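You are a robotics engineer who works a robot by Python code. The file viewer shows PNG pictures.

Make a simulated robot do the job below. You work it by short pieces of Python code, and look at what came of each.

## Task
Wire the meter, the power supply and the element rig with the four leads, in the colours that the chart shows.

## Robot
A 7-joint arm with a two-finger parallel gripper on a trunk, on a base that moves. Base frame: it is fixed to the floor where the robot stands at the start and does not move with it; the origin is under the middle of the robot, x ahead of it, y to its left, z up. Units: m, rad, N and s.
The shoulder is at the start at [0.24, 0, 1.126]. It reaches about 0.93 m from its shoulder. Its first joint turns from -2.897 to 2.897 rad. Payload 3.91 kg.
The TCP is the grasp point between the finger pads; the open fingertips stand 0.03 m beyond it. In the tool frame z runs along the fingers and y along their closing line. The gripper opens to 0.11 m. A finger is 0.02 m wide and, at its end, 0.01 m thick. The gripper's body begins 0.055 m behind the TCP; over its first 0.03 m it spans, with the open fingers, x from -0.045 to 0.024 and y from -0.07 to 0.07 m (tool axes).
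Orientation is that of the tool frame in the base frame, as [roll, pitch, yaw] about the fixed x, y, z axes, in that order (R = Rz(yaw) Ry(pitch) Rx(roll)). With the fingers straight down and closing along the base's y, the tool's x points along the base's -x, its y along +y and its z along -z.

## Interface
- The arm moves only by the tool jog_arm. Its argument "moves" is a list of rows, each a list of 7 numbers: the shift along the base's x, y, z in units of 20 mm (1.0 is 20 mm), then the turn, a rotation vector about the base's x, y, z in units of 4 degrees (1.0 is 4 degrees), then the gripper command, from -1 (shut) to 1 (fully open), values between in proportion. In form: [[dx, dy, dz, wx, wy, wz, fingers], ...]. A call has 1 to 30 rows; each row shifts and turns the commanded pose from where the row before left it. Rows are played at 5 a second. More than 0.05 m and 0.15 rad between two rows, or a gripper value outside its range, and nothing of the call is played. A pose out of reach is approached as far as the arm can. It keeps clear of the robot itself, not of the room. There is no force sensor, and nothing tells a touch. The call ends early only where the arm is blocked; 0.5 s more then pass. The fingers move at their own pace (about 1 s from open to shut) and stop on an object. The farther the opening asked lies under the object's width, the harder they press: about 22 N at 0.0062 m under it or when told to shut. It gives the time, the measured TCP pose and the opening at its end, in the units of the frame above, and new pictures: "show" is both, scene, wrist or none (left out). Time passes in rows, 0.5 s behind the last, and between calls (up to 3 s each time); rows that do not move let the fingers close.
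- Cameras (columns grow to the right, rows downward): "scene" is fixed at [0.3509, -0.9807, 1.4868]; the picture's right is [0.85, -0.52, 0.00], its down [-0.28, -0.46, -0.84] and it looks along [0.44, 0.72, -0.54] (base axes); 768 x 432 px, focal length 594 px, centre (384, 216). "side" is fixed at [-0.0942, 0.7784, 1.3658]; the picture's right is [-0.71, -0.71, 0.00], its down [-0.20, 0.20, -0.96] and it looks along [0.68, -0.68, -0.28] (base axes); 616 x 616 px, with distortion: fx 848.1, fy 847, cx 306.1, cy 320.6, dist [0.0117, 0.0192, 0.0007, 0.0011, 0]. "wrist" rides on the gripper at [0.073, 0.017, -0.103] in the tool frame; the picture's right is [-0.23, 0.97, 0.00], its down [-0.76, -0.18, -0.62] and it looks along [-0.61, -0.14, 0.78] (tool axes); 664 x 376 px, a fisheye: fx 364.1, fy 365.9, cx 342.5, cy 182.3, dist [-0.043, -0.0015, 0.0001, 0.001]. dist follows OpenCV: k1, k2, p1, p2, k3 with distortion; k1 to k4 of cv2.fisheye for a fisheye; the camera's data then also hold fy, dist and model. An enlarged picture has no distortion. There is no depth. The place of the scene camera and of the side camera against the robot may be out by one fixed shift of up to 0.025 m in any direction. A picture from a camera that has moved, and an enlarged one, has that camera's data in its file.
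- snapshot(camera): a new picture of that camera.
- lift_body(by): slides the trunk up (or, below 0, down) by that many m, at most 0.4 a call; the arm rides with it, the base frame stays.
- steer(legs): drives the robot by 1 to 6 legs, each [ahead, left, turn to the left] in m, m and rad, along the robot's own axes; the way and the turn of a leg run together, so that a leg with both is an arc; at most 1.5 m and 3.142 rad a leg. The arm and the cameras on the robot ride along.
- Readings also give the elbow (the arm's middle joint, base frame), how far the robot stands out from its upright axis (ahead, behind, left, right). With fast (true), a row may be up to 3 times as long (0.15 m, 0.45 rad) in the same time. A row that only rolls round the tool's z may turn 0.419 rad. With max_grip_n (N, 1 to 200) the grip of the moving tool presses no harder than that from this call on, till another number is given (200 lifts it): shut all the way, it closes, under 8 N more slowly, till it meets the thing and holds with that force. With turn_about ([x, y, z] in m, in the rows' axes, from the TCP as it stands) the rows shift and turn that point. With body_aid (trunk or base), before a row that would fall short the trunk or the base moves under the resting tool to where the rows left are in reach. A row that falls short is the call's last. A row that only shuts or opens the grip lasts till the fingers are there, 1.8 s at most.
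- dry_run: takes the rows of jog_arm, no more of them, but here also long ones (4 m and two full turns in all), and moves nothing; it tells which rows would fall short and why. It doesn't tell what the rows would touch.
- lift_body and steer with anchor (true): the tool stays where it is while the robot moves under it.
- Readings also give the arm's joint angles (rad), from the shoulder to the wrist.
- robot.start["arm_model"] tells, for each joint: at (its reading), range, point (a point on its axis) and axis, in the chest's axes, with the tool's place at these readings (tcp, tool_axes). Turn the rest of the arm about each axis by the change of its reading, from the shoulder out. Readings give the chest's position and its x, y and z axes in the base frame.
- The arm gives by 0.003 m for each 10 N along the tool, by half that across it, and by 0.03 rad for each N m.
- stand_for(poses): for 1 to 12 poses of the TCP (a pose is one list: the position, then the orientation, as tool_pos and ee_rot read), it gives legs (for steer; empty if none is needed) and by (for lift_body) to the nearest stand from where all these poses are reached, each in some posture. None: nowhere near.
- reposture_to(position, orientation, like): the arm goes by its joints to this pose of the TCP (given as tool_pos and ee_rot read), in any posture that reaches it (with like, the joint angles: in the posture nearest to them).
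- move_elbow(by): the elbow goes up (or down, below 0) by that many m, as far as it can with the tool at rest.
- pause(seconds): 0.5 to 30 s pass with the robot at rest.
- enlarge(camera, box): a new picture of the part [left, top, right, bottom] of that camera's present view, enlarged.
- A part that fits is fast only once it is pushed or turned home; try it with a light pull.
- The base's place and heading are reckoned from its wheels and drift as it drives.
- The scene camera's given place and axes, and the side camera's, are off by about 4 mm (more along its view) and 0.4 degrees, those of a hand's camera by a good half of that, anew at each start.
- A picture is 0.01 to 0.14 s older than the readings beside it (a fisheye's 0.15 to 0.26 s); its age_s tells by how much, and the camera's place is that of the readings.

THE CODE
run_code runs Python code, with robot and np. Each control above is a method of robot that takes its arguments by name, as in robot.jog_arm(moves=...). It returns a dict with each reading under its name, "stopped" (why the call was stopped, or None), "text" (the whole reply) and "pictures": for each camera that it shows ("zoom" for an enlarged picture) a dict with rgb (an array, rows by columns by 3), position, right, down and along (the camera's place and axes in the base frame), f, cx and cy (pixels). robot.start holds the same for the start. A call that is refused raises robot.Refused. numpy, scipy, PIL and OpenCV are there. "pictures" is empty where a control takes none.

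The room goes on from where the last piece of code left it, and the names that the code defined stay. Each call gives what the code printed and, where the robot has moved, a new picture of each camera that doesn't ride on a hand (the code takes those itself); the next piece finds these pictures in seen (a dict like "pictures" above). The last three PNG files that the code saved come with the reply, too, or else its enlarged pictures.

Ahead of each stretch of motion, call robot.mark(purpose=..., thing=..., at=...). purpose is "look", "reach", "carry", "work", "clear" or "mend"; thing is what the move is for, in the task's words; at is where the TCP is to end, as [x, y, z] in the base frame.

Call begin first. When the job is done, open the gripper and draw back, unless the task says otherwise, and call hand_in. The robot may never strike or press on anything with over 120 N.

Request:
begin()

```text
The code runs in /workdir/runs/start0.
time: 0.0
tool_pos: [0.2926, -0.4124, 1.1023]
ee_rot: [-3.141, 0.001, 3.14]
grip_width: 0.1101
joint angles: [0.358, 1.97, 1.328, 1.979, -2.033, -1.62, -2.398]
elbow: [0.5322, -0.1464, 1.2719]
trunk travel left (down, up): [-0.641, 0.041]
robot x, y, heading: [-0.0016, -0.001, -0.003]
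stands out: [0.611, 0.34, 0.34, 0.483]
chest position: [0.1401, -0.0003, 1.1261]
chest axes: [[1.0, 0.0, 0.0], [0.0, 1.0, 0.0], [0.0, 0.0, 1.0]]
at 0 s; pictures: scene, side
```

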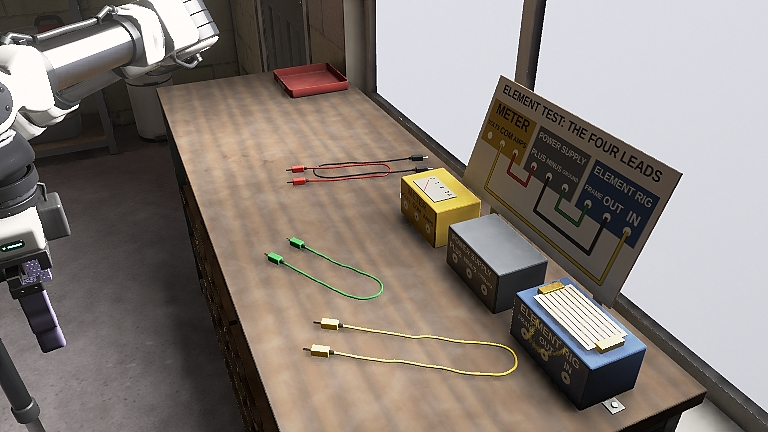

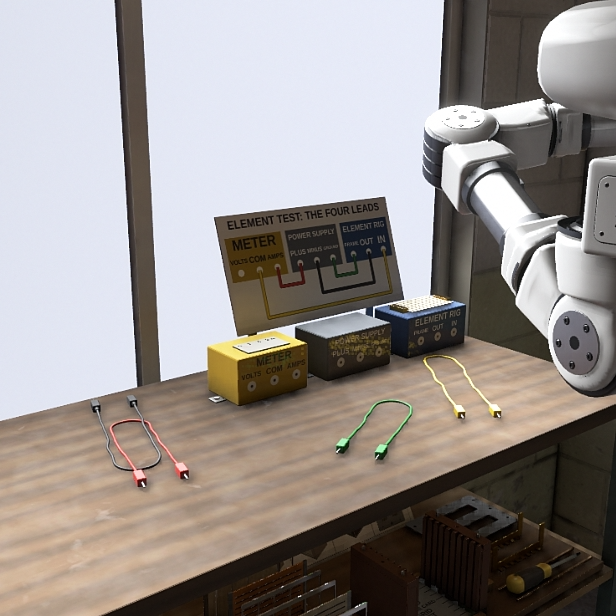

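```python
print(robot.start.keys())
print(robot.start['text'])
print(robot.start['arm_model'])
for k,v in robot.start['pictures'].items():
    print(k,{a:b for a,b in v.items() if a!='rgb'})
from PIL import Image
def save(p,name):
    Image.fromarray(np.asarray(p['rgb']).astype('uint8')).save(name)
r=robot.enlarge(camera='side',box=[205,185,415,345]); save(r['pictures']['zoom'],'a.png'); print(r['text'])
r=robot.enlarge(camera='scene',box=[450,60,700,310]); save(r['pictures']['zoom'],'b.png')
r=robot.enlarge(camera='side',box=[195,280,475,420]); save(r['pictures']['zoom'],'c.png')
print({a:b for a,b in r['pictures']['zoom'].items() if a!='rgb'})
```

```text
dict_keys(['stopped', 'text', 'time', 'tool_pos', 'ee_rot', 'grip_width', 'joint angles', 'elbow', 'trunk travel left (down, up)', 'robot x, y, heading', 'stands out', 'chest position', 'chest axes', 'pictures', 'arm_model'])
time: 0.0
tool_pos: [0.2926, -0.4124, 1.1023]
ee_rot: [-3.141, 0.001, 3.14]
grip_width: 0.1101
joint angles: [0.358, 1.97, 1.328, 1.979, -2.033, -1.62, -2.398]
elbow: [0.5322, -0.1464, 1.2719]
trunk travel left (down, up): [-0.641, 0.041]
robot x, y, heading: [-0.0016, -0.001, -0.003]
stands out: [0.611, 0.34, 0.34, 0.483]
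chest position: [0.1401, -0.0003, 1.1261]
chest axes: [[1.0, 0.0, 0.0], [0.0, 1.0, 0.0], [0.0, 0.0, 1.0]]
{'at': [0.35814, 1.97048, 1.32785, 1.97868, -2.03278, -1.61984, -2.39773], 'range': [[-2.86234, 2.86234], [-1.15192, 2.16421], [-2.56563, 2.56563], [0.03491, 2.56563], [-2.86234, 2.86234], [-2.00713, 2.00713], [-3.00197, 3.00197]], 'point': [[0.1, 0.0, 0.1], [0.1, 0.0, 0.0], [0.1932, -0.0349, 0.042], [0.3955, -0.1471, 0.1479], [0.3328, -0.2478, 0.1693], [0.1528, -0.4133, 0.1813], [0.1528, -0.4133, 0.1113]], 'axis': [[0.0, 0.0, -1.0], [-0.3505, -0.9366, 0.0], [0.8627, -0.3229, 0.3891], [0.2694, -0.3577, -0.8941], [-0.735, -0.6763, 0.0491], [-0.6771, 0.7359, 0.0], [0.0, -0.0001, -1.0]], 'slides': [False, False, False, False, False, False, False], 'tcp': [0.1528, -0.4133, -0.0237], 'tool_axes': [[-1.0, 0.0, 0.0], [0.0, 1.0, -0.0001], [0.0, -0.0001, -1.0]]}
scene {'position': array([ 0.3509, -0.9807,  1.4868]), 'right': array([ 0.8543, -0.5198,  0.    ]), 'down': array([-0.282 , -0.4634, -0.8401]), 'along': array([ 0.4367,  0.7177, -0.5425]), 'f': 593.5, 'cx': 384.0, 'cy': 216.0, 'age_s': 0.094}
wrist {'position': array([ 0.218 , -0.3962,  1.2057]), 'right': array([ 2.278e-01,  9.738e-01, -2.000e-04]), 'down': array([ 0.762 , -0.1781,  0.6226]), 'along': array([ 0.6062, -0.142 , -0.7826]), 'f': 364.1, 'cx': 342.5, 'cy': 182.3, 'fy': 365.9, 'dist': array([-0.043 , -0.0015,  0.0001,  0.001 ]), 'model': 'fisheye', 'age_s': 0.192}
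side {'position': array([-0.0942,  0.7784,  1.3658]), 'right': array([-0.7086, -0.7056,  0.    ]), 'down': array([-0.1992,  0.2   , -0.9593]), 'along': array([ 0.6769, -0.6798, -0.2823]), 'f': 848.1, 'cx': 306.1, 'cy': 320.6, 'fy': 847.0, 'dist': array([0.0117, 0.0192, 0.0007, 0.0011, 0.    ]), 'model': 'radial', 'age_s': 0.123}
2.93 times; it has an f, cx and cy of its own
{'position': array([-0.0942,  0.7784,  1.3658]), 'right': array([-0.7086, -0.7056,  0.    ]), 'down': array([-0.1992,  0.2   , -0.9593]), 'along': array([ 0.6769, -0.6798, -0.2823]), 'f': 1867.1, 'cx': 244.5, 'cy': 243.1, 'age_s': 0.123}
at 0 s; pictures: a.png, b.png, c.png
```

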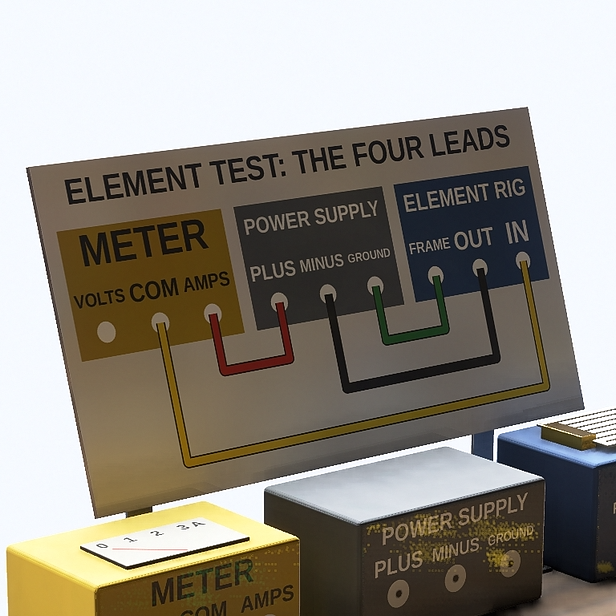

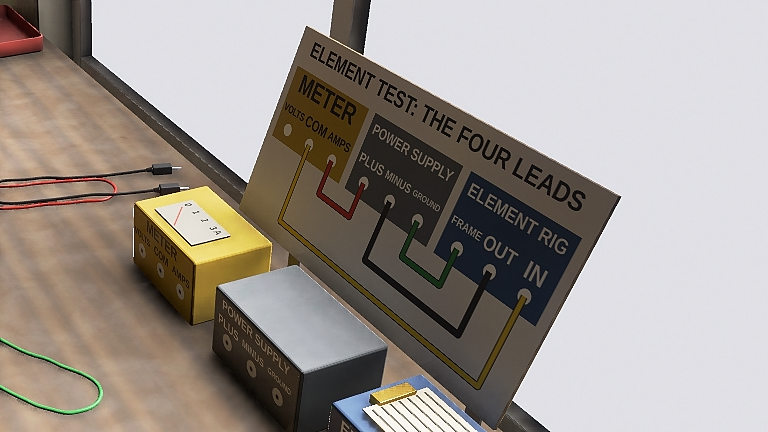

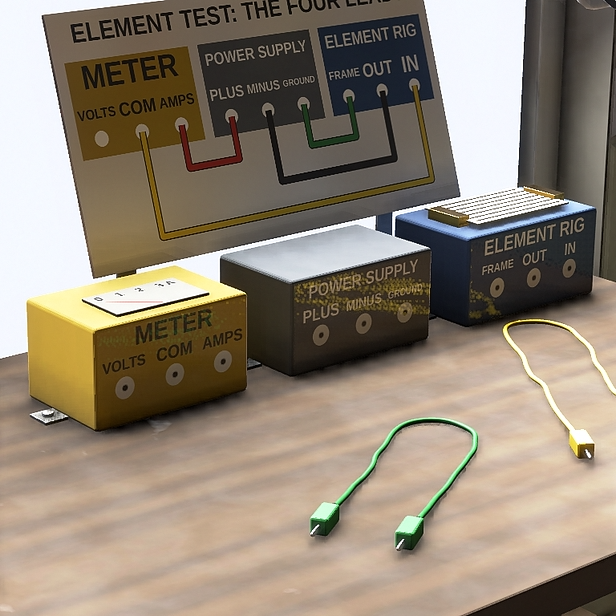

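```python
import cv2, pickle
from scipy.spatial.transform import Rotation as Rot
Z={}
def zoom(cam,box,name):
    r=robot.enlarge(camera=cam,box=box); p=r['pictures']['zoom']; Z[name]=p; save(p,name+'.png'); return p
def ray(p,u,v):
    if p.get('model')=='fisheye':
        K=np.array([[p['f'],0,p['cx']],[0,p['fy'],p['cy']],[0,0,1.]])
        x,y=cv2.fisheye.undistortPoints(np.array([[[u,v]]],float),K,np.array(p['dist'],float))[0,0]
    elif p.get('model')=='radial':
        K=np.array([[p['f'],0,p['cx']],[0,p['fy'],p['cy']],[0,0,1.]])
        x,y=cv2.undistortPoints(np.array([[[u,v]]],float),K,np.array(p['dist'],float))[0,0]
    else:
        x=(u-p['cx'])/p['f']; y=(v-p['cy'])/p.get('fy',p['f'])
    d=x*np.array(p['right'])+y*np.array(p['down'])+np.array(p['along'])
    return np.array(p['position'],float),d/np.linalg.norm(d)
def proj(p,X):
    X=np.atleast_2d(np.array(X,float))-np.array(p['position'])
    c=np.stack([X@np.array(p['right']),X@np.array(p['down']),X@np.array(p['along'])],1)
    K=np.array([[p['f'],0,p['cx']],[0,p.get('fy',p['f']),p['cy']],[0,0,1.]])
    if p.get('model')=='fisheye':
        return cv2.fisheye.projectPoints(c[None],np.zeros(3),np.zeros(3),K,np.array(p['dist'],float))[0][0]
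    d=np.array(p['dist'],float) if p.get('model')=='radial' else np.zeros(5)
    return cv2.projectPoints(c,np.zeros(3),np.zeros(3),K,d)[0][:,0]
def tri(*rays):
    A=np.zeros((3,3));b=np.zeros(3)
    for o,d in rays:
        M=np.eye(3)-np.outer(d,d);A+=M;b+=M@o
    X=np.linalg.solve(A,b)
    return X,[float(np.linalg.norm((np.eye(3)-np.outer(d,d))@(X-o))) for o,d in rays]
def onz(r,z):
    o,d=r; return o+d*(z-o[2])/d[2]
np.set_printoptions(precision=4,suppress=True)
zoom('side',[205,315,310,420],'s_meter')
zoom('side',[292,295,397,400],'s_ps')
zoom('side',[370,275,475,380],'s_rig')
```

```text
at 0 s; pictures: s_meter.png, s_ps.png, s_rig.png
```

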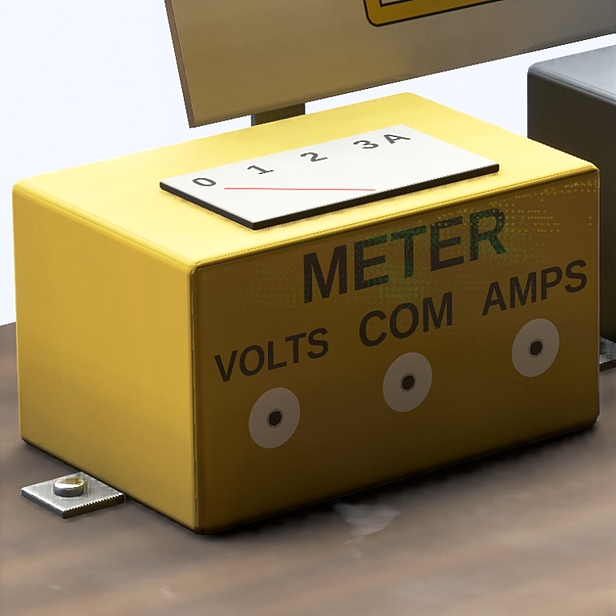

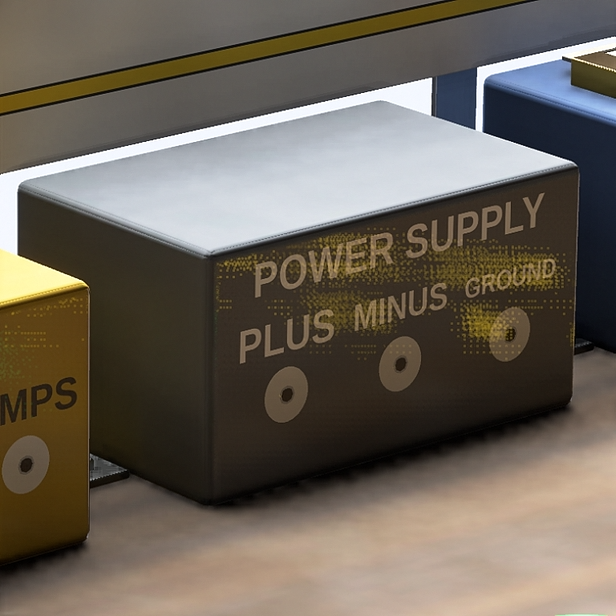

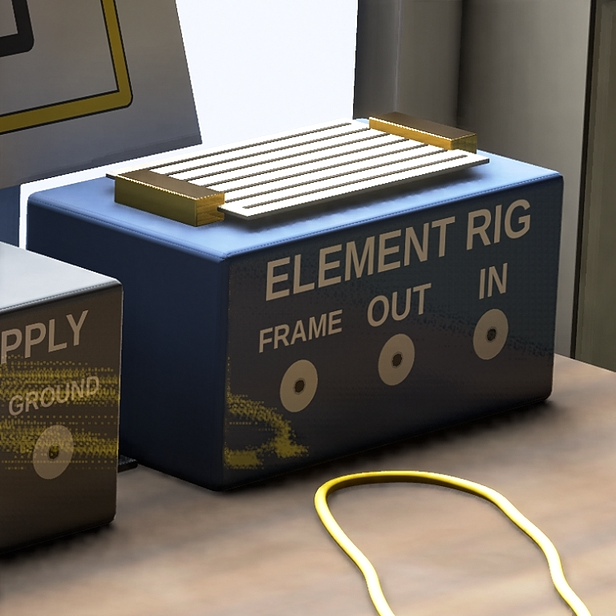

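```python
zoom('scene',[360,165,510,250],'c_meter')
zoom('scene',[410,215,588,315],'c_ps')
zoom('scene',[460,285,682,410],'c_rig')
```

```text
at 0 s; pictures: c_meter.png, c_ps.png, c_rig.png
```

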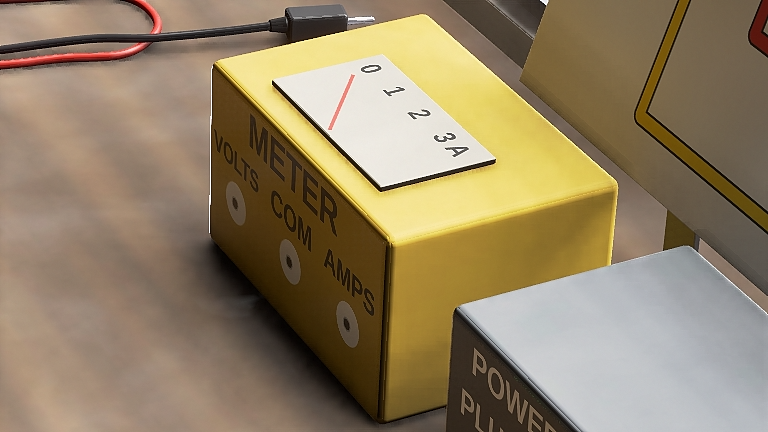

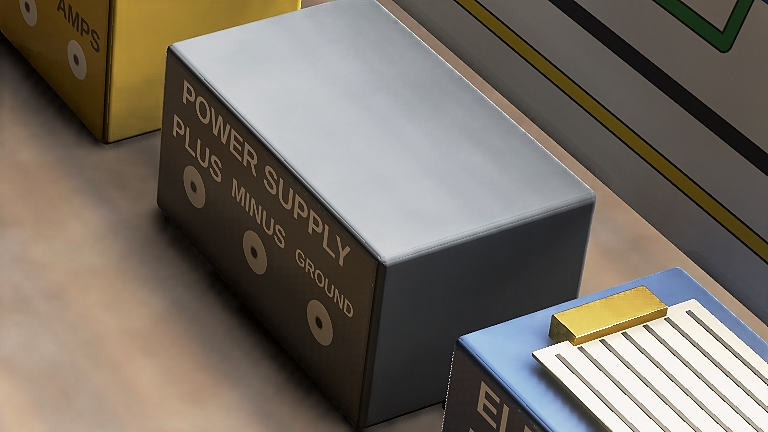

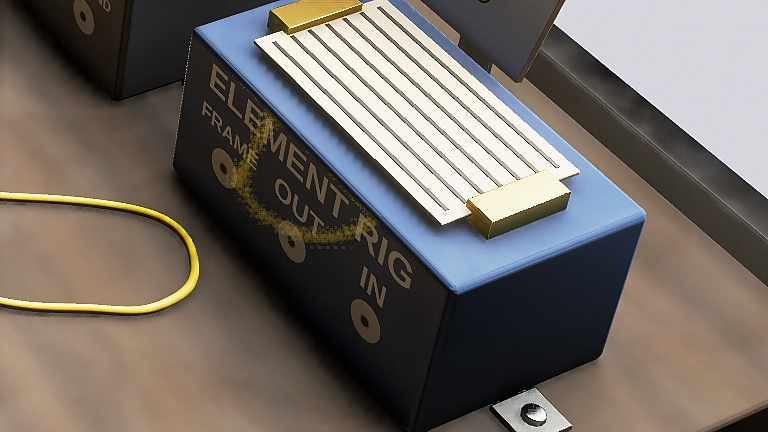

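```python
obs={'VOLTS':('s_meter',274.5,417.5,'c_meter',236,203),'COM':('s_meter',408,381.5,'c_meter',289.5,261.5),'AMPS':('s_meter',536,347.5,'c_meter',347.5,324),
'PLUS':('s_ps',287,394.5,'c_ps',194,187),'MINUS':('s_ps',401,363.5,'c_ps',254.5,252.5),'GROUND':('s_ps',511,334,'c_ps',319.5,322.5),
'FRAME':('s_rig',299.5,385.5,'c_rig',223.5,168),'OUT':('s_rig',397,359.5,'c_rig',291.5,241.5),'IN':('s_rig',491,334.5,'c_rig',365.5,320.5),
'm_tl':('s_meter',194,266,'c_meter',214,63),'m_tr':('s_meter',598,169,'c_meter',390,242),'m_br':('s_meter',597,425,'c_meter',382,422),'m_bl':('s_meter',198,533,'c_meter',211,238),
'p_tl':('s_ps',212,255,'c_ps',168,47),'p_tr':('s_ps',578,166,'c_ps',383,262),'p_br':('s_ps',572,404,'c_ps',362,428),'p_bl':('s_ps',210,503,'c_ps',158,207),
'r_tl':('s_rig',226,260,'c_rig',195,29),'r_tr':('s_rig',562,174,'c_rig',453,292),'r_br':('s_rig',551,398,'c_rig',413,432),'r_bl':('s_rig',221,490,'c_rig',174,167)}
S0={}
for k,(a,u,v,b,u2,v2) in obs.items():
    X,e=tri(ray(Z[a],u,v),ray(Z[b],u2,v2)); S0[k]=X; print(k,X,np.round(e,4))
zoom('side',[80,385,200,505],'s_rb')
zoom('side',[320,380,425,485],'s_g')
zoom('side',[410,335,515,440],'s_y')
```

```text
VOLTS [ 0.9287 -0.1192  0.8473] [0.0024 0.0024]
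COM [ 0.9227 -0.1669  0.8475] [0.0024 0.0024]
AMPS [ 0.917  -0.2146  0.8474] [0.0023 0.0023]
PLUS [ 0.9045 -0.3177  0.8475] [0.0024 0.0024]
MINUS [ 0.8987 -0.3655  0.8477] [0.0024 0.0024]
GROUND [ 0.8929 -0.4132  0.8479] [0.0023 0.0023]
FRAME [ 0.8792 -0.5261  0.848 ] [0.0023 0.0023]
OUT [ 0.8737 -0.5738  0.8479] [0.0023 0.0023]
IN [ 0.8682 -0.6214  0.8479] [0.0021 0.0021]
m_tl [ 0.9334 -0.094   0.8987] [0.0026 0.0026]
m_tr [ 0.9157 -0.2399  0.8986] [0.0024 0.0024]
m_br [ 0.9165 -0.2397  0.8164] [0.0015 0.0015]
m_bl [ 0.9339 -0.0941  0.8161] [0.0033 0.0033]
p_tl [ 0.9094 -0.2879  0.8991] [0.0026 0.0026]
p_tr [ 0.8917 -0.4437  0.899 ] [0.0023 0.0023]
p_br [ 0.8919 -0.4439  0.8169] [0.0016 0.0016]
p_bl [ 0.9097 -0.2888  0.8169] [0.003 0.003]
r_tl [ 0.8858 -0.4909  0.8987] [0.0019 0.0019]
r_tr [ 0.8659 -0.6571  0.8995] [0.0027 0.0027]
r_br [ 0.8655 -0.6562  0.8175] [0.0016 0.0016]
r_bl [ 0.8851 -0.4921  0.8174] [0.0021 0.0021]
at 0 s; pictures: s_rb.png, s_g.png, s_y.png
```

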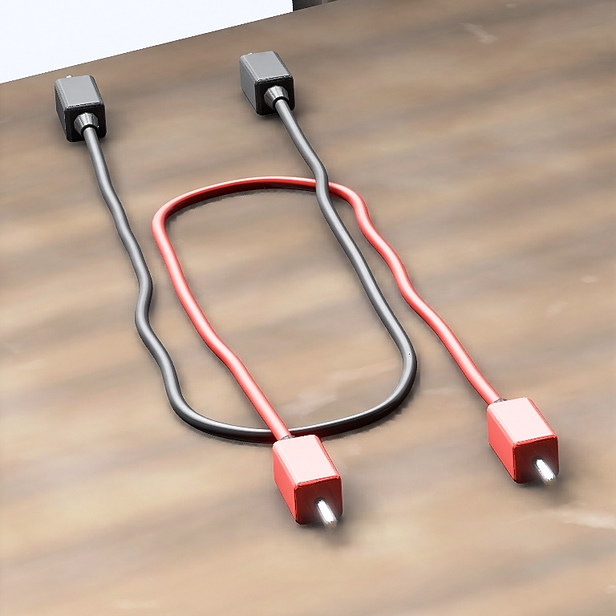

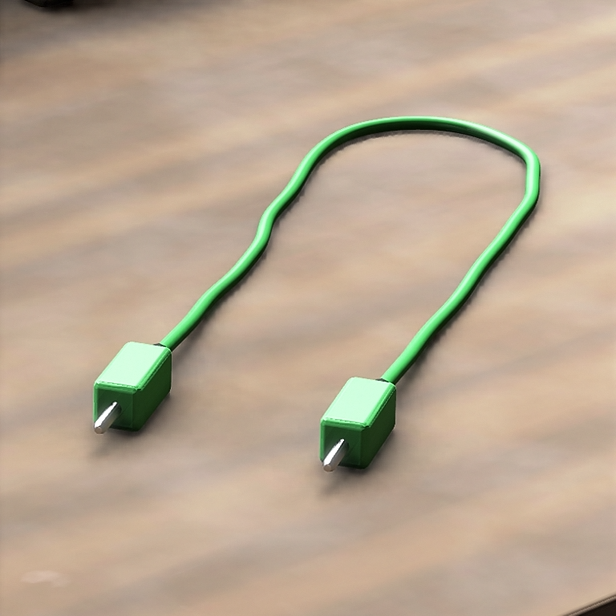

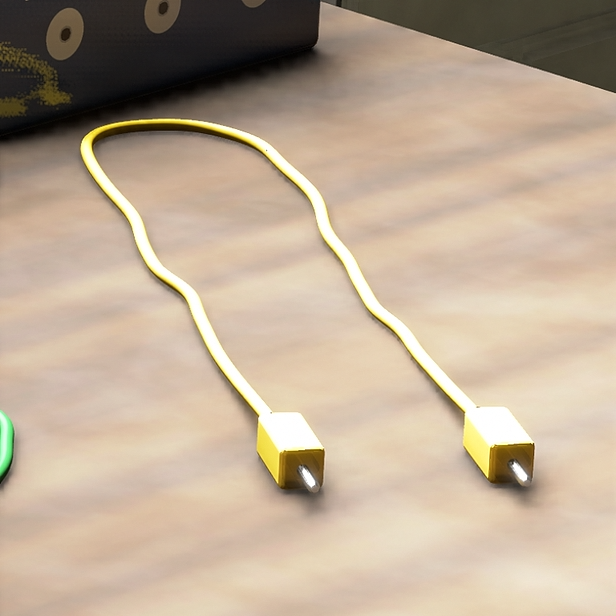

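```python
zoom('scene',[278,125,442,217],'c_rb')
zoom('scene',[255,228,390,304],'c_g')
zoom('scene',[285,300,413,372],'c_y')
```

```text
at 0 s; pictures: c_rb.png, c_g.png, c_y.png
```

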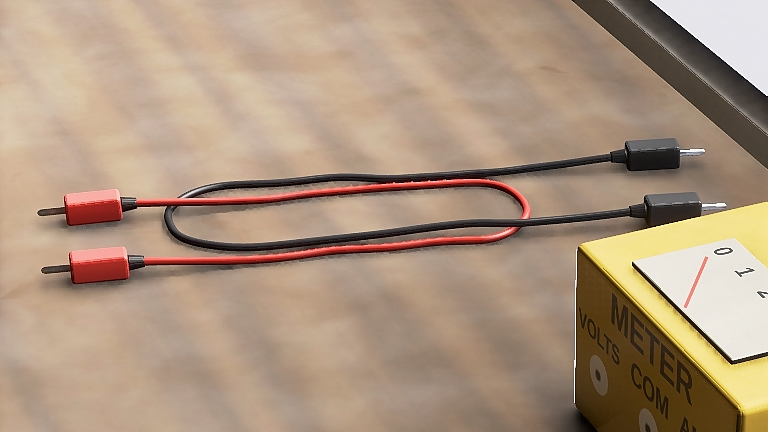

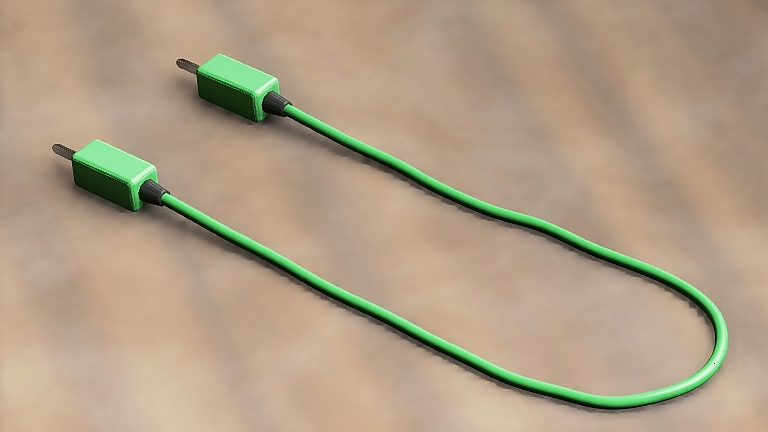

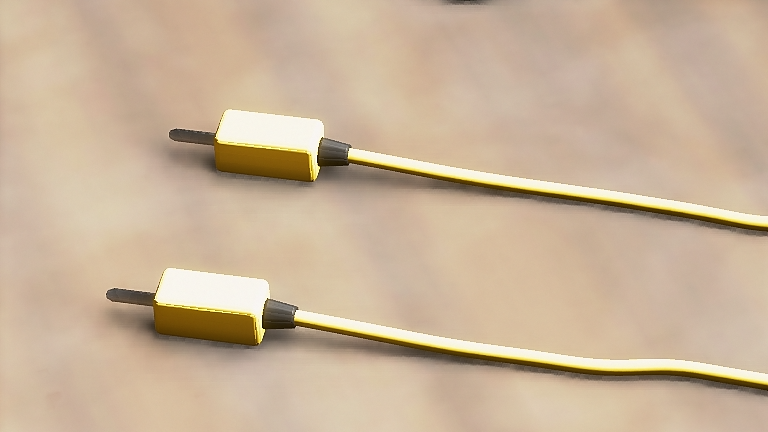

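```python
pobs={'g1_tip':('s_g',98,429,'c_g',178,63),'g1_boot':('s_g',163,348,'c_g',289,109),
'g2_tip':('s_g',327,467,'c_g',54,148),'g2_boot':('s_g',387,381,'c_g',167,198),
'y1_tip':('s_y',315,489,'c_y',170,135),'y1_boot':('s_y',266,413,'c_y',350,155),
'y2_tip':('s_y',527,483,'c_y',107,294),'y2_boot':('s_y',472,408,'c_y',296,317),
'r1_tip':('s_rb',332,524,'c_rb',38,212.5),'r1_boot':('s_rb',283,435,'c_rb',136,203),
'r2_tip':('s_rb',551,480,'c_rb',42,270),'r2_boot':('s_rb',496,401,'c_rb',143,261),
'b1_tip':('s_rb',68,77,'c_rb',705,151.5),'b1_boot':('s_rb',89,128,'c_rb',611,156.5),
'b2_tip':('s_rb',250,53,'c_rb',726,206),'b2_boot':('s_rb',279,101,'c_rb',631,211),
'g1_fl':('s_g',95,383,'c_g',219,54),'g1_fr':('s_g',138,390,'c_g',197,70),'g1_bl':('s_g',129,342,'c_g',279,79),'g1_br':('s_g',171,349,'c_g',256,96),
'g2_fl':('s_g',321,420,'c_g',96,139),'g2_fr':('s_g',365,427,'c_g',73,156),'g2_bl':('s_g',351,377,'c_g',157,166),'g2_br':('s_g',396,384,'c_g',133,183),
}
P0={}
for k,(a,u,v,b,u2,v2) in pobs.items():
    X,e=tri(ray(Z[a],u,v),ray(Z[b],u2,v2)); P0[k]=X; print(k,X,np.round(e,4))
zoom('side',[125,405,160,440],'x1')
zoom('side',[115,450,150,485],'x2')
r=robot.snapshot(camera='wrist'); Z['w0']=r['pictures']['wrist']; save(Z['w0'],'w0.png')
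```

```text
g1_tip [ 0.6834 -0.069   0.821 ] [0.0024 0.0024]
g1_boot [ 0.7035 -0.1153  0.8222] [0.0021 0.0021]
g2_tip [ 0.6284 -0.0933  0.8211] [0.0023 0.0023]
g2_boot [ 0.6485 -0.1404  0.8227] [0.002 0.002]
y1_tip [ 0.626  -0.3106  0.8215] [0.0022 0.0022]
y1_boot [ 0.6645 -0.343   0.8229] [0.0034 0.0034]
y2_tip [ 0.5866 -0.3558  0.8217] [0.0021 0.0021]
y2_boot [ 0.6249 -0.3884  0.823 ] [0.0032 0.0032]
r1_tip [0.7964 0.1933 0.8205] [0.0024 0.0024]
r1_boot [0.8431 0.1759 0.8226] [0.004 0.004]
r2_tip [0.7744 0.1375 0.8211] [0.0025 0.0025]
r2_boot [0.8208 0.1205 0.8218] [0.0036 0.0036]
b1_tip [1.1212 0.0734 0.8216] [0.0031 0.0031]
b1_boot [1.0756 0.0934 0.8222] [0.0032 0.0032]
b2_tip [1.0958 0.0184 0.8218] [0.0032 0.0032]
b2_boot [1.0507 0.0373 0.8228] [0.0031 0.0031]
g1_fl [ 0.6944 -0.0794  0.8268] [0.0022 0.0022]
g1_fr [ 0.6841 -0.0843  0.8268] [0.0021 0.0021]
g1_bl [ 0.7054 -0.104   0.827 ] [0.002 0.002]
g1_br [ 0.6948 -0.1087  0.8268] [0.0021 0.0021]
g2_fl [ 0.6395 -0.1037  0.8268] [0.0021 0.0021]
g2_fr [ 0.6294 -0.1086  0.8268] [0.002 0.002]
g2_bl [ 0.6506 -0.1283  0.8271] [0.002 0.002]
g2_br [ 0.64   -0.1332  0.8272] [0.0017 0.0017]
at 0 s; pictures: x1.png, x2.png, w0.png
```

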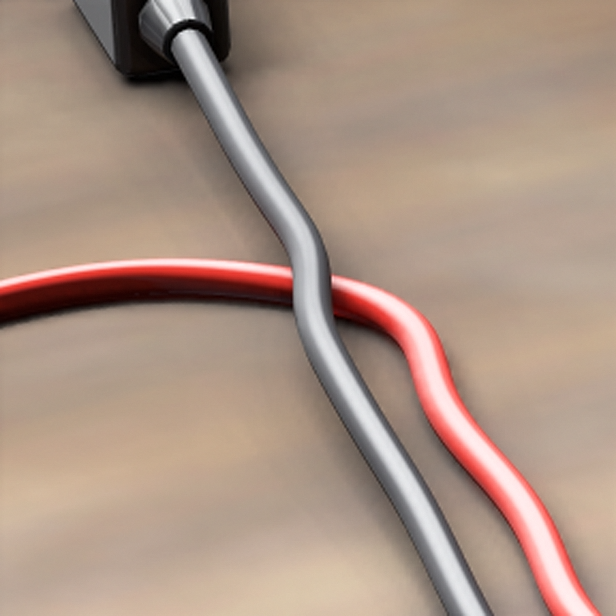

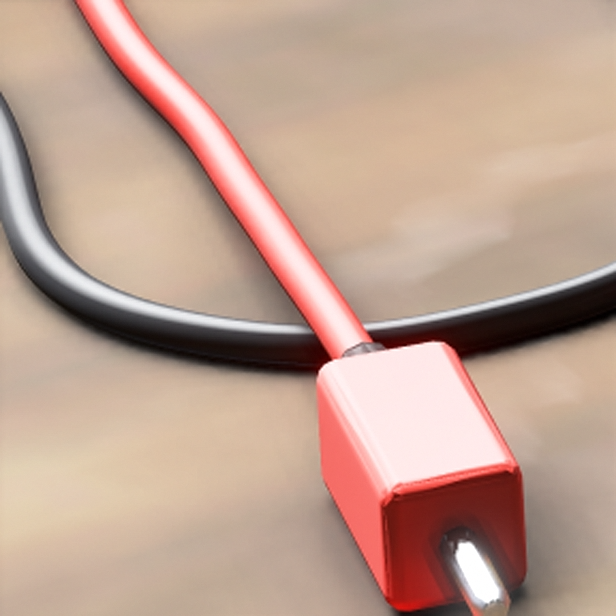

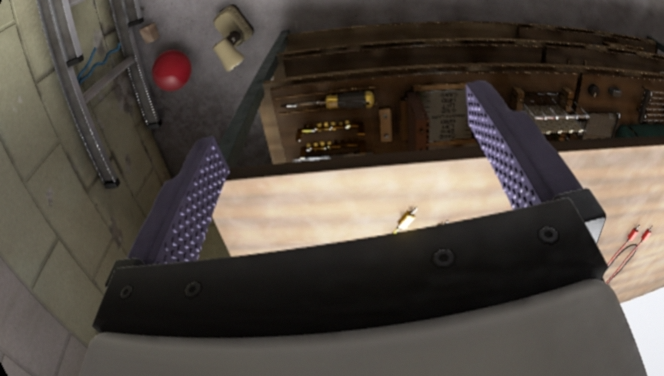

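```python
sc=robot.start['pictures']['scene']; sd=robot.start['pictures']['side']; w0=Z['w0']
zt=0.8145
print('edge scene',[onz(ray(sc,u,v),zt) for u,v in [(157,88),(220,260),(277,430),(706,395),(620,431),(352,85)]])
print('edge side',[onz(ray(sd,u,v),zt) for u,v in [(130,598),(400,490),(610,408)]])
print('edge wrist',[onz(ray(w0,u,v),zt) for u,v in [(230,178),(350,165),(480,156),(650,149),(213,220)]])
print('floor wrist',[onz(ray(w0,u,v),0) for u,v in [(172,70),(230,40),(288,32),(400,28),(600,40),(152,125),(112,185)]])
def length(p,pts,z=0.817):
    X=np.array([onz(ray(p,u,v),z) for u,v in pts]); return np.linalg.norm(np.diff(X,axis=0),axis=1).sum(),X
Lg,Xg=length(Z['c_g'],[(289,112),(400,165),(480,207),(545,227),(620,260),(690,292),(720,330),(715,365),(680,390),(620,403),(560,394),(490,372),(330,290),(167,201)])
Lr,Xr=length(Z['c_rb'],[(136,205),(250,201),(350,190),(470,183),(510,192),(527,212),(505,233),(400,246),(270,259),(143,263)])
Lb,Xb=length(Z['c_rb'],[(611,158),(500,171),(350,177),(230,184),(185,196),(167,215),(180,236),(230,247),(330,239),(470,223),(631,213)])
Ly,Xy=length(sc,[(343,326),(400,335),(425,336),(460,341),(500,345),(514,352),(516,365),(505,373),(470,373),(400,361),(334,353)])
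print(Lg,Lr,Lb,Ly)
print(Xg[:,:2],Xr[:,:2],Xb[:,:2],Xy[:,:2],sep='\n')
# chart corners
for n,a,b in [('tl',(214,217),(501,76)),('tr',(385,197),(682,173)),('bl',(238,335),(461,179)),('br',(404,299),(613,305))]:
    print(n,tri(ray(sd,*a),ray(sc,*b)))
am=robot.start['arm_model']
Q0=np.array(am['at']);PT=np.array(am['point']);AX=np.array(am['axis']);AX/=np.linalg.norm(AX,axis=1)[:,None];RG=np.array(am['range'])
TCP0=np.array(am['tcp']);TA0=np.array(am['tool_axes']).T
def fk(q):
    R=np.eye(3);t=np.zeros(3);pts=[];axs=[]
    for i in range(7):
        pts.append(R@PT[i]+t);axs.append(R@AX[i])
        Ri=Rot.from_rotvec(AX[i]*(q[i]-Q0[i])).as_matrix()
        t=t+R@(PT[i]-Ri@PT[i]);R=R@Ri
    return R@TCP0+t,R@TA0,np.array(pts),np.array(axs)
print(fk(np.zeros(7)))
print(np.linalg.norm(PT[3]-PT[1]),np.linalg.norm(PT[5]-PT[3]))
```

```text
edge scene [array([0.6686, 0.9106, 0.8145]), array([ 0.5507, -0.0614,  0.8145]), array([ 0.4948, -0.4683,  0.8145]), array([ 1.0395, -0.7307,  0.8145]), array([ 0.8862, -0.7083,  0.8145]), array([1.2036, 0.616 , 0.8145])]
edge side [array([0.608 , 0.3451, 0.8145]), array([ 0.5559, -0.0567,  0.8145]), array([ 0.4896, -0.5405,  0.8145])]
edge wrist [array([ 0.4774, -0.62  ,  0.8145]), array([ 0.4949, -0.4509,  0.8145]), array([ 0.5193, -0.273 ,  0.8145]), array([0.5719, 0.0796, 0.8145]), array([ 0.5483, -0.6845,  0.8145])]
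floor wrist [array([ 0.481 , -1.1186,  0.    ]), array([ 0.4485, -0.8532,  0.    ]), array([ 0.4817, -0.6472,  0.    ]), array([ 0.5531, -0.2762,  0.    ]), array([0.6756, 0.568 , 0.    ]), array([ 0.6722, -1.3239,  0.    ]), array([ 0.9032, -1.7552,  0.    ])]
0.4220561595020064 0.4216568307257393 0.5005125582902847 0.5855249701829373
[[ 0.7033 -0.1124]
 [ 0.722  -0.1587]
 [ 0.734  -0.1926]
 [ 0.747  -0.2128]
 [ 0.7592 -0.2402]
 [ 0.77   -0.2656]
 [ 0.7684 -0.2864]
 [ 0.7585 -0.2999]
 [ 0.7435 -0.3044]
 [ 0.725  -0.3001]
 [ 0.7116 -0.2871]
 [ 0.6983 -0.2671]
 [ 0.6738 -0.206 ]
 [ 0.6484 -0.1367]]
[[0.8417 0.1773]
 [0.893  0.1511]
 [0.9421 0.1351]
 [0.9985 0.1098]
 [1.011  0.0907]
 [1.0071 0.068 ]
 [0.9862 0.0551]
 [0.9349 0.0707]
 [0.874  0.0925]
 [0.8192 0.1212]]
[[1.0758 0.0954]
 [1.0186 0.1131]
 [0.949  0.1476]
 [0.8926 0.1729]
 [0.8672 0.1731]
 [0.8505 0.1596]
 [0.8465 0.1364]
 [0.8627 0.1135]
 [0.9088 0.095 ]
 [0.9766 0.0731]
 [1.0513 0.0398]]
[[ 0.6631 -0.3401]
 [ 0.7308 -0.4053]
 [ 0.7634 -0.4277]
 [ 0.804  -0.4654]
 [ 0.8519 -0.5046]
 [ 0.8605 -0.5272]
 [ 0.8451 -0.5489]
 [ 0.8206 -0.5523]
 [ 0.7765 -0.5254]
 [ 0.701  -0.4518]
 [ 0.6234 -0.3854]]
tl (array([ 1.0932, -0.1807,  1.1104]), [0.003757953805046331, 0.003757953805046159])
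tr (array([ 1.0427, -0.598 ,  1.112 ]), [0.001039613383090779, 0.0010396133830908572])
bl (array([ 1.0245, -0.1723,  0.9058]), [0.0025135546440582276, 0.0025135546440579444])
br (array([ 0.9796, -0.5918,  0.9053]), [0.0007588015997575113, 0.0007588015997573578])
(array([ 0.0998, -0.0001, -0.925 ]), array([[-1.    , -0.0001, -0.0001],
       [-0.0001,  1.    ,  0.    ],
       [ 0.0001,  0.    , -1.    ]]), array([[ 0.1   ,  0.    ,  0.1   ],
       [ 0.1   ,  0.    ,  0.    ],
       [ 0.1   , -0.    , -0.108 ],
       [ 0.1352,  0.    , -0.36  ],
       [ 0.0998,  0.    , -0.4752],
       [ 0.0998, -0.0001, -0.72  ],
       [ 0.0998, -0.0001, -0.79  ]]), array([[ 0.    ,  0.    , -1.    ],
       [ 0.    , -1.    ,  0.    ],
       [-0.    , -0.0001, -1.    ],
       [ 0.0001, -1.    ,  0.    ],
       [-0.0001, -0.    , -1.    ],
       [ 0.    , -1.    ,  0.0001],
       [-0.0001,  0.    , -1.    ]]))
0.36170854289054327 0.36177519262658125
at 0 s; pictures: none, as the robot has not moved
```

```python
zoom('scene',[0,250,150,360],'fing')
zoom('wrist',[370,185,450,245],'wy')
zoom('wrist',[590,210,660,290],'wr')
print({a:b for a,b in Z['wy'].items() if a!='rgb'})
r=robot.dry_run(moves=[[10,10,-8,0,0,20,0],[10,5,0,0,0,0,0]])
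print(r)
def Rtool(yaw,lean=0.):
    # yaw: direction of the pin (deg); lean: wrist leans back over the cable (deg)
    R0=np.diag([-1.,1,-1])
    return Rot.from_euler('z',yaw,degrees=True).as_matrix()@Rot.from_euler('y',-lean,degrees=True).as_matrix()@R0
print(Rtool(0,20))
def pose6(p,R): return list(map(float,p))+list(map(float,Rot.from_matrix(R).as_euler('xyz')))
for lean in (0,15,25):
    ps=[([1.095,0.084],-23),([1.07,0.029],-23),([0.85,-0.619],-7),([0.605,-0.371],140),([0.64,-0.118],113.5),([0.82,0.185],160),([0.9,-0.165],-7)]
    poses=[]
    for xy,yaw in ps:
        R=Rtool(yaw,lean); poses.append(pose6(np.array(xy+[0.822 if yaw!=-7 else 0.848])-0.025*R[:,2],R))
    print(lean,robot.stand_for(poses=poses)['text'])
```

```text
{'position': array([ 0.218 , -0.3962,  1.2057]), 'right': array([ 0.2278,  0.9738, -0.0002]), 'down': array([ 0.762 , -0.1781,  0.6226]), 'along': array([ 0.6062, -0.142 , -0.7826]), 'f': 2477.0, 'cx': -144.0, 'cy': 100.6, 'age_s': 0.192}
{'stopped': None, 'text': 'would fall short: row 1 (row 1: joint 2, 7 at its end (1 is at the shoulder); short by 0.07 m and 0.314 rad; another posture of the arm reaches the last pose; with body_aid the robot looks for a place from which the rows are in reach)', 'would fall short': 'row 1 (row 1: joint 2, 7 at its end (1 is at the shoulder); short by 0.07 m and 0.314 rad; another posture of the arm reaches the last pose; with body_aid the robot looks for a place from which the rows are in reach)', 'pictures': {}}
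[[-0.9397  0.      0.342 ]
 [ 0.      1.      0.    ]
 [-0.342   0.     -0.9397]]
0 legs: None
by: None
15 legs: [[0.15, -0.075, 0.0]]
by: 0.0
25 legs: [[0.15, -0.075, 0.0]]
by: -0.1
at 0 s; pictures: scene, side, fing.png, wy.png, wr.png
```

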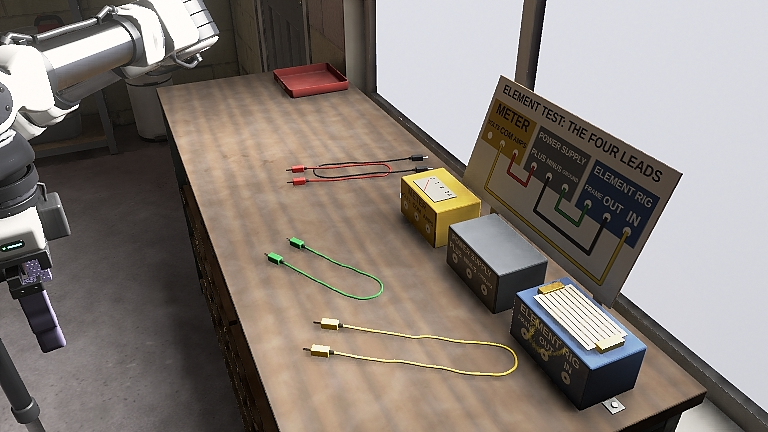

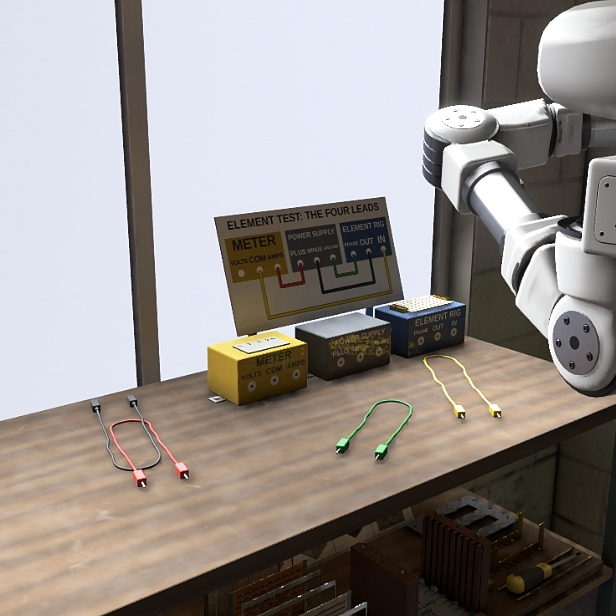

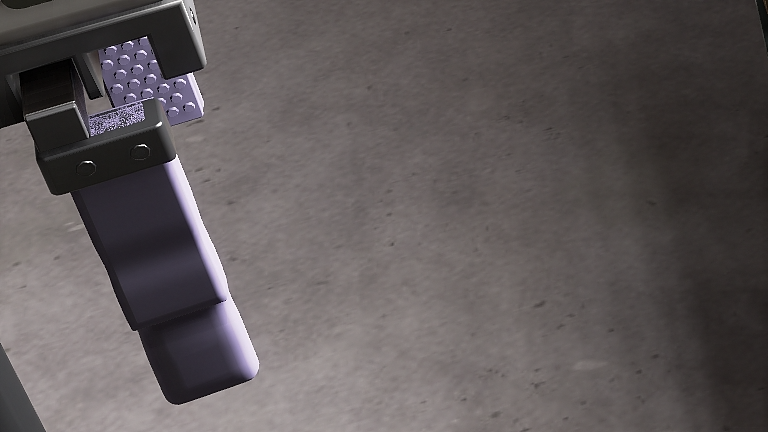

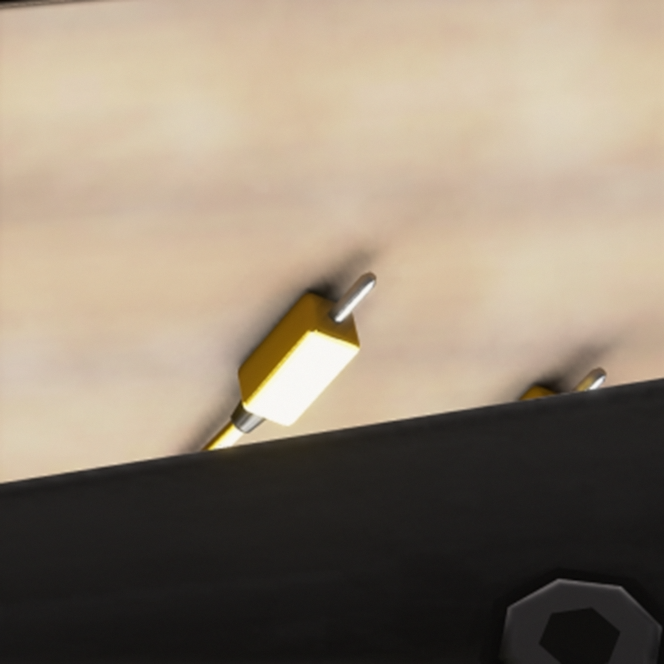

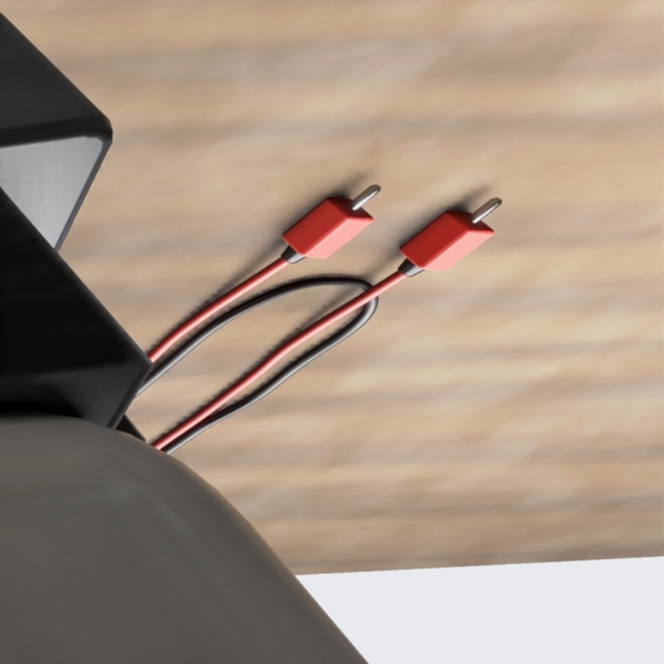

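```python
for k,(n,u,v) in {'y2_tip':('wy',372,275),'y2_boot':('wy',236,427),'y1_tip':('wy',603,371),'r2_tip':('wr',379,187),'r1_tip':('wr',499,200),'r2_boot':('wr',286,259),'r1_boot':('wr',403,272)}.items():
    o,d=ray(Z[n],u,v); X=P0[k]; e=(o+d*((X-o)@d))-X
    print(k,e, onz((o,d),X[2])-X)
from scipy.optimize import least_squares
def chest(bx,by,h,z):
    Rc=Rot.from_euler('z',h).as_matrix(); return np.array([bx,by,0])+Rc@np.array([0.1417,0,z]),Rc
def ik(p,R,ch,q0,w=0.02):
    c,Rc=ch; pl=Rc.T@(p-c); Rl=Rc.T@R
    def f(q):
        t,Rq,_,_=fk(q)
        return np.r_[(t-pl)*5,Rot.from_matrix(Rq@Rl.T).as_rotvec(),w*(q-q0)]
    s=least_squares(f,np.clip(q0,RG[:,0]+1e-3,RG[:,1]-1e-3),bounds=(RG[:,0],RG[:,1]))
    return s.x,np.linalg.norm(s.fun[:6])
def family(p,R,ch,n=30):
    rng=np.random.default_rng(0);out=[]
    for i in range(n):
        q0=rng.uniform(RG[:,0],RG[:,1]); q,e=ik(p,R,ch,q0,w=1e-4)
        if e<1e-3:
            el=ch[0]+ch[1]@fk(q)[2][3]; mg=np.min(np.minimum(q-RG[:,0],RG[:,1]-q)); out.append((mg,q,el))
    return sorted(out,key=lambda a:-a[0])
ch=chest(0.15,-0.075,0,1.126)
for nm,xy,yaw in [('y2',[0.605,-0.371],140),('g2',[0.64,-0.118],113.5),('IN',[0.85,-0.619],-7),('r1',[0.82,0.185],160),('b1',[1.095,0.084],-23)]:
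    R=Rtool(yaw,20);p=np.array(xy+[0.822 if yaw!=-7 else 0.848])-0.025*R[:,2]
    print(nm)
    for mg,q,el in family(p,R,ch)[:8]: print('  ',round(mg,2),np.round(q,2),np.round(el,2))
```

```text
y2_tip [-0.     -0.0152 -0.001 ] [-0.001  -0.0153  0.    ]
y2_boot [-0.001  -0.0166 -0.0007] [-0.0018 -0.0166  0.    ]
y1_tip [ 0.0011 -0.0142 -0.0015] [-0.0005 -0.0145  0.    ]
r2_tip [ 0.0042 -0.0064 -0.0027] [ 0.0003 -0.0101  0.    ]
r1_tip [ 0.0044 -0.0061 -0.0025] [ 0.0006 -0.0098  0.    ]
r2_boot [ 0.0044 -0.0083 -0.004 ] [-0.0018 -0.0135  0.    ]
r1_boot [ 0.0041 -0.0074 -0.0041] [-0.0026 -0.0134  0.    ]
y2
   0.48 [-0.05  1.68  1.88  1.99  1.26  1.38 -1.14] [ 0.75 -0.09  1.15]
   0.45 [-0.1   1.5   1.76  1.99  1.39  1.56 -1.19] [ 0.75 -0.07  1.09]
   0.41 [-0.1   1.46  1.73  1.99  1.42  1.6  -1.2 ] [ 0.75 -0.07  1.08]
   0.39 [ 1.82  1.78 -1.95  1.99 -1.27  1.39  0.74] [ 0.34 -0.43  1.19]
   0.31 [-0.12  1.36  1.67  1.99 -1.66 -1.7   1.93] [ 0.74 -0.07  1.05]
   0.27 [ 1.76  1.9  -2.05  1.99 -1.17  1.26  0.7 ] [ 0.36 -0.42  1.23]
   0.25 [ 0.05  1.92  2.07  1.99  1.06  1.14 -1.04] [ 0.73 -0.12  1.23]
   0.24 [ 0.06  1.92  2.08  1.99 -2.08 -1.13  2.11] [ 0.73 -0.12  1.23]
g2
   0.13 [ 1.67  1.25 -1.76  2.44 -1.6   1.56  1.95] [ 0.39 -0.42  1.01]
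   0.13 [-1.43 -1.02  1.45  2.44 -1.69  1.8   1.93] [ 0.38 -0.38  0.93]
   0.13 [ 1.46  1.91 -2.03  2.44 -1.3   0.87  1.86] [ 0.46 -0.41  1.23]
   0.13 [-0.82  1.53  1.86  2.44 -1.49 -1.73  2.67] [0.66 0.17 1.1 ]
   0.13 [ 1.58  1.61 -1.89  2.44  1.69 -1.19 -1.21] [ 0.42 -0.44  1.13]
   0.13 [-0.78  1.66  1.91  2.44  1.61  1.59 -0.48] [0.67 0.15 1.15]
   0.11 [-1.43 -1.04  1.44  2.44  1.46 -1.78 -1.21] [ 0.38 -0.38  0.94]
   0.07 [ 1.34  2.1  -2.16  2.44 -1.14  0.68  1.76] [ 0.49 -0.38  1.29]
IN
   0.69 [ 1.46  1.34 -1.35  1.05  1.37 -1.31 -0.34] [ 0.46 -0.42  1.05]
   0.63 [ 0.43  1.54  1.7   1.05 -1.26 -1.38 -1.41] [ 0.7  -0.26  1.11]
   0.54 [0.45 1.62 1.85 1.05 1.74 1.29 1.71] [ 0.7  -0.26  1.13]
   0.47 [ 0.44  1.36  1.39  1.05 -0.96 -1.53 -1.33] [ 0.7  -0.26  1.06]
   0.46 [ 0.48  1.7   2.    1.05 -1.55 -1.21 -1.44] [ 0.7  -0.27  1.16]
   0.45 [0.44 1.33 1.34 1.05 2.24 1.56 1.83] [ 0.69 -0.26  1.05]
   0.41 [0.51 1.76 2.12 1.05 1.48 1.14 1.7 ] [ 0.69 -0.28  1.18]
   0.38 [0.52 1.78 2.16 1.05 1.44 1.12 1.7 ] [ 0.69 -0.28  1.18]
r1
   0.51 [ 0.31  1.65 -1.88  1.56 -1.12  1.28  1.46] [ 0.74 -0.15  1.14]
   0.28 [-1.07  1.88  2.16  1.56  1.22  1.36  0.05] [0.59 0.22 1.22]
   0.27 [ 0.19  1.89 -2.17  1.56 -0.78  1.06  1.3 ] [ 0.74 -0.11  1.22]
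   0.16 [-0.96  2.01  2.37  1.56  1.03  1.21  0.12] [0.61 0.19 1.26]
   0.01 [-2.8  -1.15  1.78  1.56 -1.65  1.78  1.56] [ 0.72 -0.15  0.98]
   0.0 [ 0.24  0.93 -1.07  1.56  1.24 -2.01 -1.63] [ 0.69 -0.12  0.92]
   0.0 [ 0.24  0.93 -1.07  1.56 -1.9   2.01  1.51] [ 0.69 -0.12  0.92]
   0.0 [ 0.24  0.93 -1.07  1.56 -1.9   2.01  1.51] [ 0.69 -0.12  0.92]
b1
   0.75 [-0.8   1.41  1.56  1.01 -1.5  -1.15  0.21] [0.66 0.16 1.07]
   0.74 [-0.8   1.43  1.58  1.01 -1.53 -1.14  0.21] [0.66 0.16 1.07]
   0.72 [-0.8   1.45  1.62  1.01 -1.56 -1.12  0.21] [0.67 0.16 1.08]
   0.68 [ 0.21  1.47 -1.66  1.01 -1.94  1.32 -1.88] [ 0.75 -0.12  1.09]
   0.68 [-0.77  1.24  1.23  1.01 -1.19 -1.33  0.25] [0.66 0.14 1.02]
   0.6 [ 0.2   1.56 -1.83  1.01 -1.78  1.23 -1.85] [ 0.75 -0.11  1.11]
   0.58 [ 0.21  1.36 -1.46  1.01  1.   -1.42  1.21] [ 0.74 -0.12  1.05]
   0.54 [ 0.18  1.63 -1.96  1.01 -1.66  1.16 -1.84] [ 0.75 -0.11  1.13]
at 0 s; pictures: none, as the robot has not moved
```

```python
SH=np.array([-0.002,-0.015,0.001])
def jac(q):
    t,R,pts,axs=fk(q)
    return t,R,np.vstack([np.cross(axs,t-pts).T,axs.T])
def ik2(p,R,ch,q0,it=60):
    # damped IK, null space pushes away from the limits (q7 left free)
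    c,Rc=ch; pl=Rc.T@(p-c); Rl=Rc.T@R; q=np.array(q0,float)
    mid=RG.mean(1);hw=(RG[:,1]-RG[:,0])/2
    for i in range(it):
        t,Rq,J=jac(q); e=np.r_[pl-t,Rot.from_matrix(Rl@Rq.T).as_rotvec()]
        Ji=J.T@np.linalg.inv(J@J.T+1e-4*np.eye(6))
        g=-((q-mid)/hw)**3*0.3; g[6]=0
        if i>it-8: g*=0
        dq=Ji@e+(np.eye(7)-Ji@J)@g
        q+=dq*min(1,0.4/np.abs(dq).max())
    return q,np.linalg.norm(e)
T={'b2':([1.07,0.029],-23),'b1':([1.095,0.084],-23),'r1':([0.822,0.184],160),'r2':([0.80,0.128],160),'g1':([0.695,-0.094],113.5),'g2':([0.64,-0.118],113.5),'y1':([0.647,-0.328],140),'y2':([0.607,-0.373],140),'COM':([0.908,-0.165],-7),'MINUS':([0.885,-0.364],-7),'OUT':([0.86,-0.572],-7),'IN':([0.854,-0.62],-7)}
def study(bx,by,h,z,lean):
    ch=chest(bx,by,h,z); print('stand',bx,by,h,z,lean)
    for nm,(xy,yaw) in T.items():
        R=Rtool(yaw,lean);p=np.array(xy+[0.819 if yaw!=-7 else 0.845])+SH-0.03*R[:,2]
        az=np.arctan2(p[1]-by,p[0]-bx-0.24)
        q,e=ik2(p,R,ch,[-az-0.7,1.6,1.8,1.4,-1.6,-1.3,-np.radians(yaw)+az-0.7])
        print('  %6s'%nm,np.round(q,2),'q7B %.2f'%(q[6]+np.pi),'err %.3f'%e,np.round(ch[0]+ch[1]@fk(q)[2][3],2))
study(0.14,-0.14,0,1.126,20)
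study(0.16,-0.05,-0.12,1.126,25)
```

```text
stand 0.14 -0.14 0 1.126 20
      b2 [-0.81  1.17  1.16  1.13 -1.1  -1.4   0.21] q7B 3.36 err 0.000 [0.64 0.08 1.  ]
      b1 [-0.71  1.2   0.99  0.84 -1.05 -1.39  0.44] q7B 3.58 err 0.000 [0.66 0.06 1.01]
      r1 [-1.21  1.49  1.7   1.42 -1.46 -1.78 -3.01] q7B 0.13 err 0.000 [0.54 0.18 1.09]
      r2 [-1.24  1.53  1.74  1.62 -1.53 -1.75 -3.18] q7B -0.04 err 0.000 [0.53 0.19 1.1 ]
      g1 [-0.99  1.65  1.87  2.31 -1.48 -1.64 -3.3 ] q7B -0.16 err 0.000 [0.61 0.14 1.14]
      g2 [-0.96  1.67  1.91  2.46 -1.49 -1.62 -3.48] q7B -0.34 err 0.000 [0.62 0.13 1.15]
      y1 [-0.38  1.5   1.77  2.09 -1.71 -1.62 -4.16] q7B -1.01 err 0.000 [ 0.73 -0.04  1.09]
      y2 [-0.24  1.48  1.75  2.09 -1.72 -1.6  -4.3 ] q7B -1.16 err 0.000 [ 0.74 -0.09  1.09]
     COM [-0.94  1.36  1.59  2.   -1.09 -1.43 -0.94] q7B 2.21 err 0.000 [0.62 0.12 1.05]
   MINUS [-0.45  1.4   1.6   1.87 -1.06 -1.5  -1.31] q7B 1.83 err 0.000 [ 0.72 -0.02  1.06]
     OUT [ 0.13  1.35  1.47  1.41 -1.   -1.57 -1.39] q7B 1.75 err 0.000 [ 0.73 -0.22  1.05]
      IN [ 0.28  1.33  1.4   1.25 -0.95 -1.58 -1.35] q7B 1.79 err 0.000 [ 0.71 -0.27  1.05]
stand 0.16 -0.05 -0.12 1.126 25
      b2 [-1.    1.11  1.24  1.39 -1.06 -1.34  0.03] q7B 3.17 err 0.000 [0.63 0.15 0.98]
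      b1 [-0.95  1.12  1.12  1.18 -1.06 -1.34  0.22] q7B 3.36 err 0.000 [0.65 0.14 0.98]
      r1 [-1.28  1.54  1.78  1.55 -1.56 -1.8  -3.19] q7B -0.04 err 0.000 [0.57 0.24 1.11]
      r2 [-1.28  1.56  1.8   1.72 -1.62 -1.77 -3.36] q7B -0.21 err 0.000 [0.58 0.24 1.12]
      g1 [-0.87  1.66  1.9   2.28 -1.58 -1.68 -3.5 ] q7B -0.36 err 0.000 [0.69 0.14 1.15]
      g2 [-0.79  1.66  1.92  2.4  -1.6  -1.64 -3.7 ] q7B -0.56 err 0.000 [0.7  0.12 1.14]
      y1 [-0.3   1.46  1.74  1.93 -1.79 -1.67 -4.21] q7B -1.07 err 0.000 [ 0.76 -0.05  1.08]
      y2 [-0.16  1.43  1.71  1.9  -1.79 -1.65 -4.32] q7B -1.18 err 0.000 [ 0.76 -0.1   1.07]
     COM [-0.97  1.36  1.63  2.09 -0.96 -1.43 -1.14] q7B 2.00 err 0.000 [0.66 0.16 1.05]
   MINUS [-0.42  1.39  1.61  1.87 -0.96 -1.53 -1.45] q7B 1.69 err 0.000 [ 0.75 -0.01  1.06]
     OUT [ 0.18  1.32  1.42  1.3  -0.85 -1.59 -1.42] q7B 1.72 err 0.000 [ 0.72 -0.22  1.04]
      IN [ 0.35  1.29  1.3   1.09 -0.77 -1.58 -1.35] q7B 1.79 err 0.000 [ 0.7  -0.27  1.04]
at 0 s; pictures: none, as the robot has not moved
```

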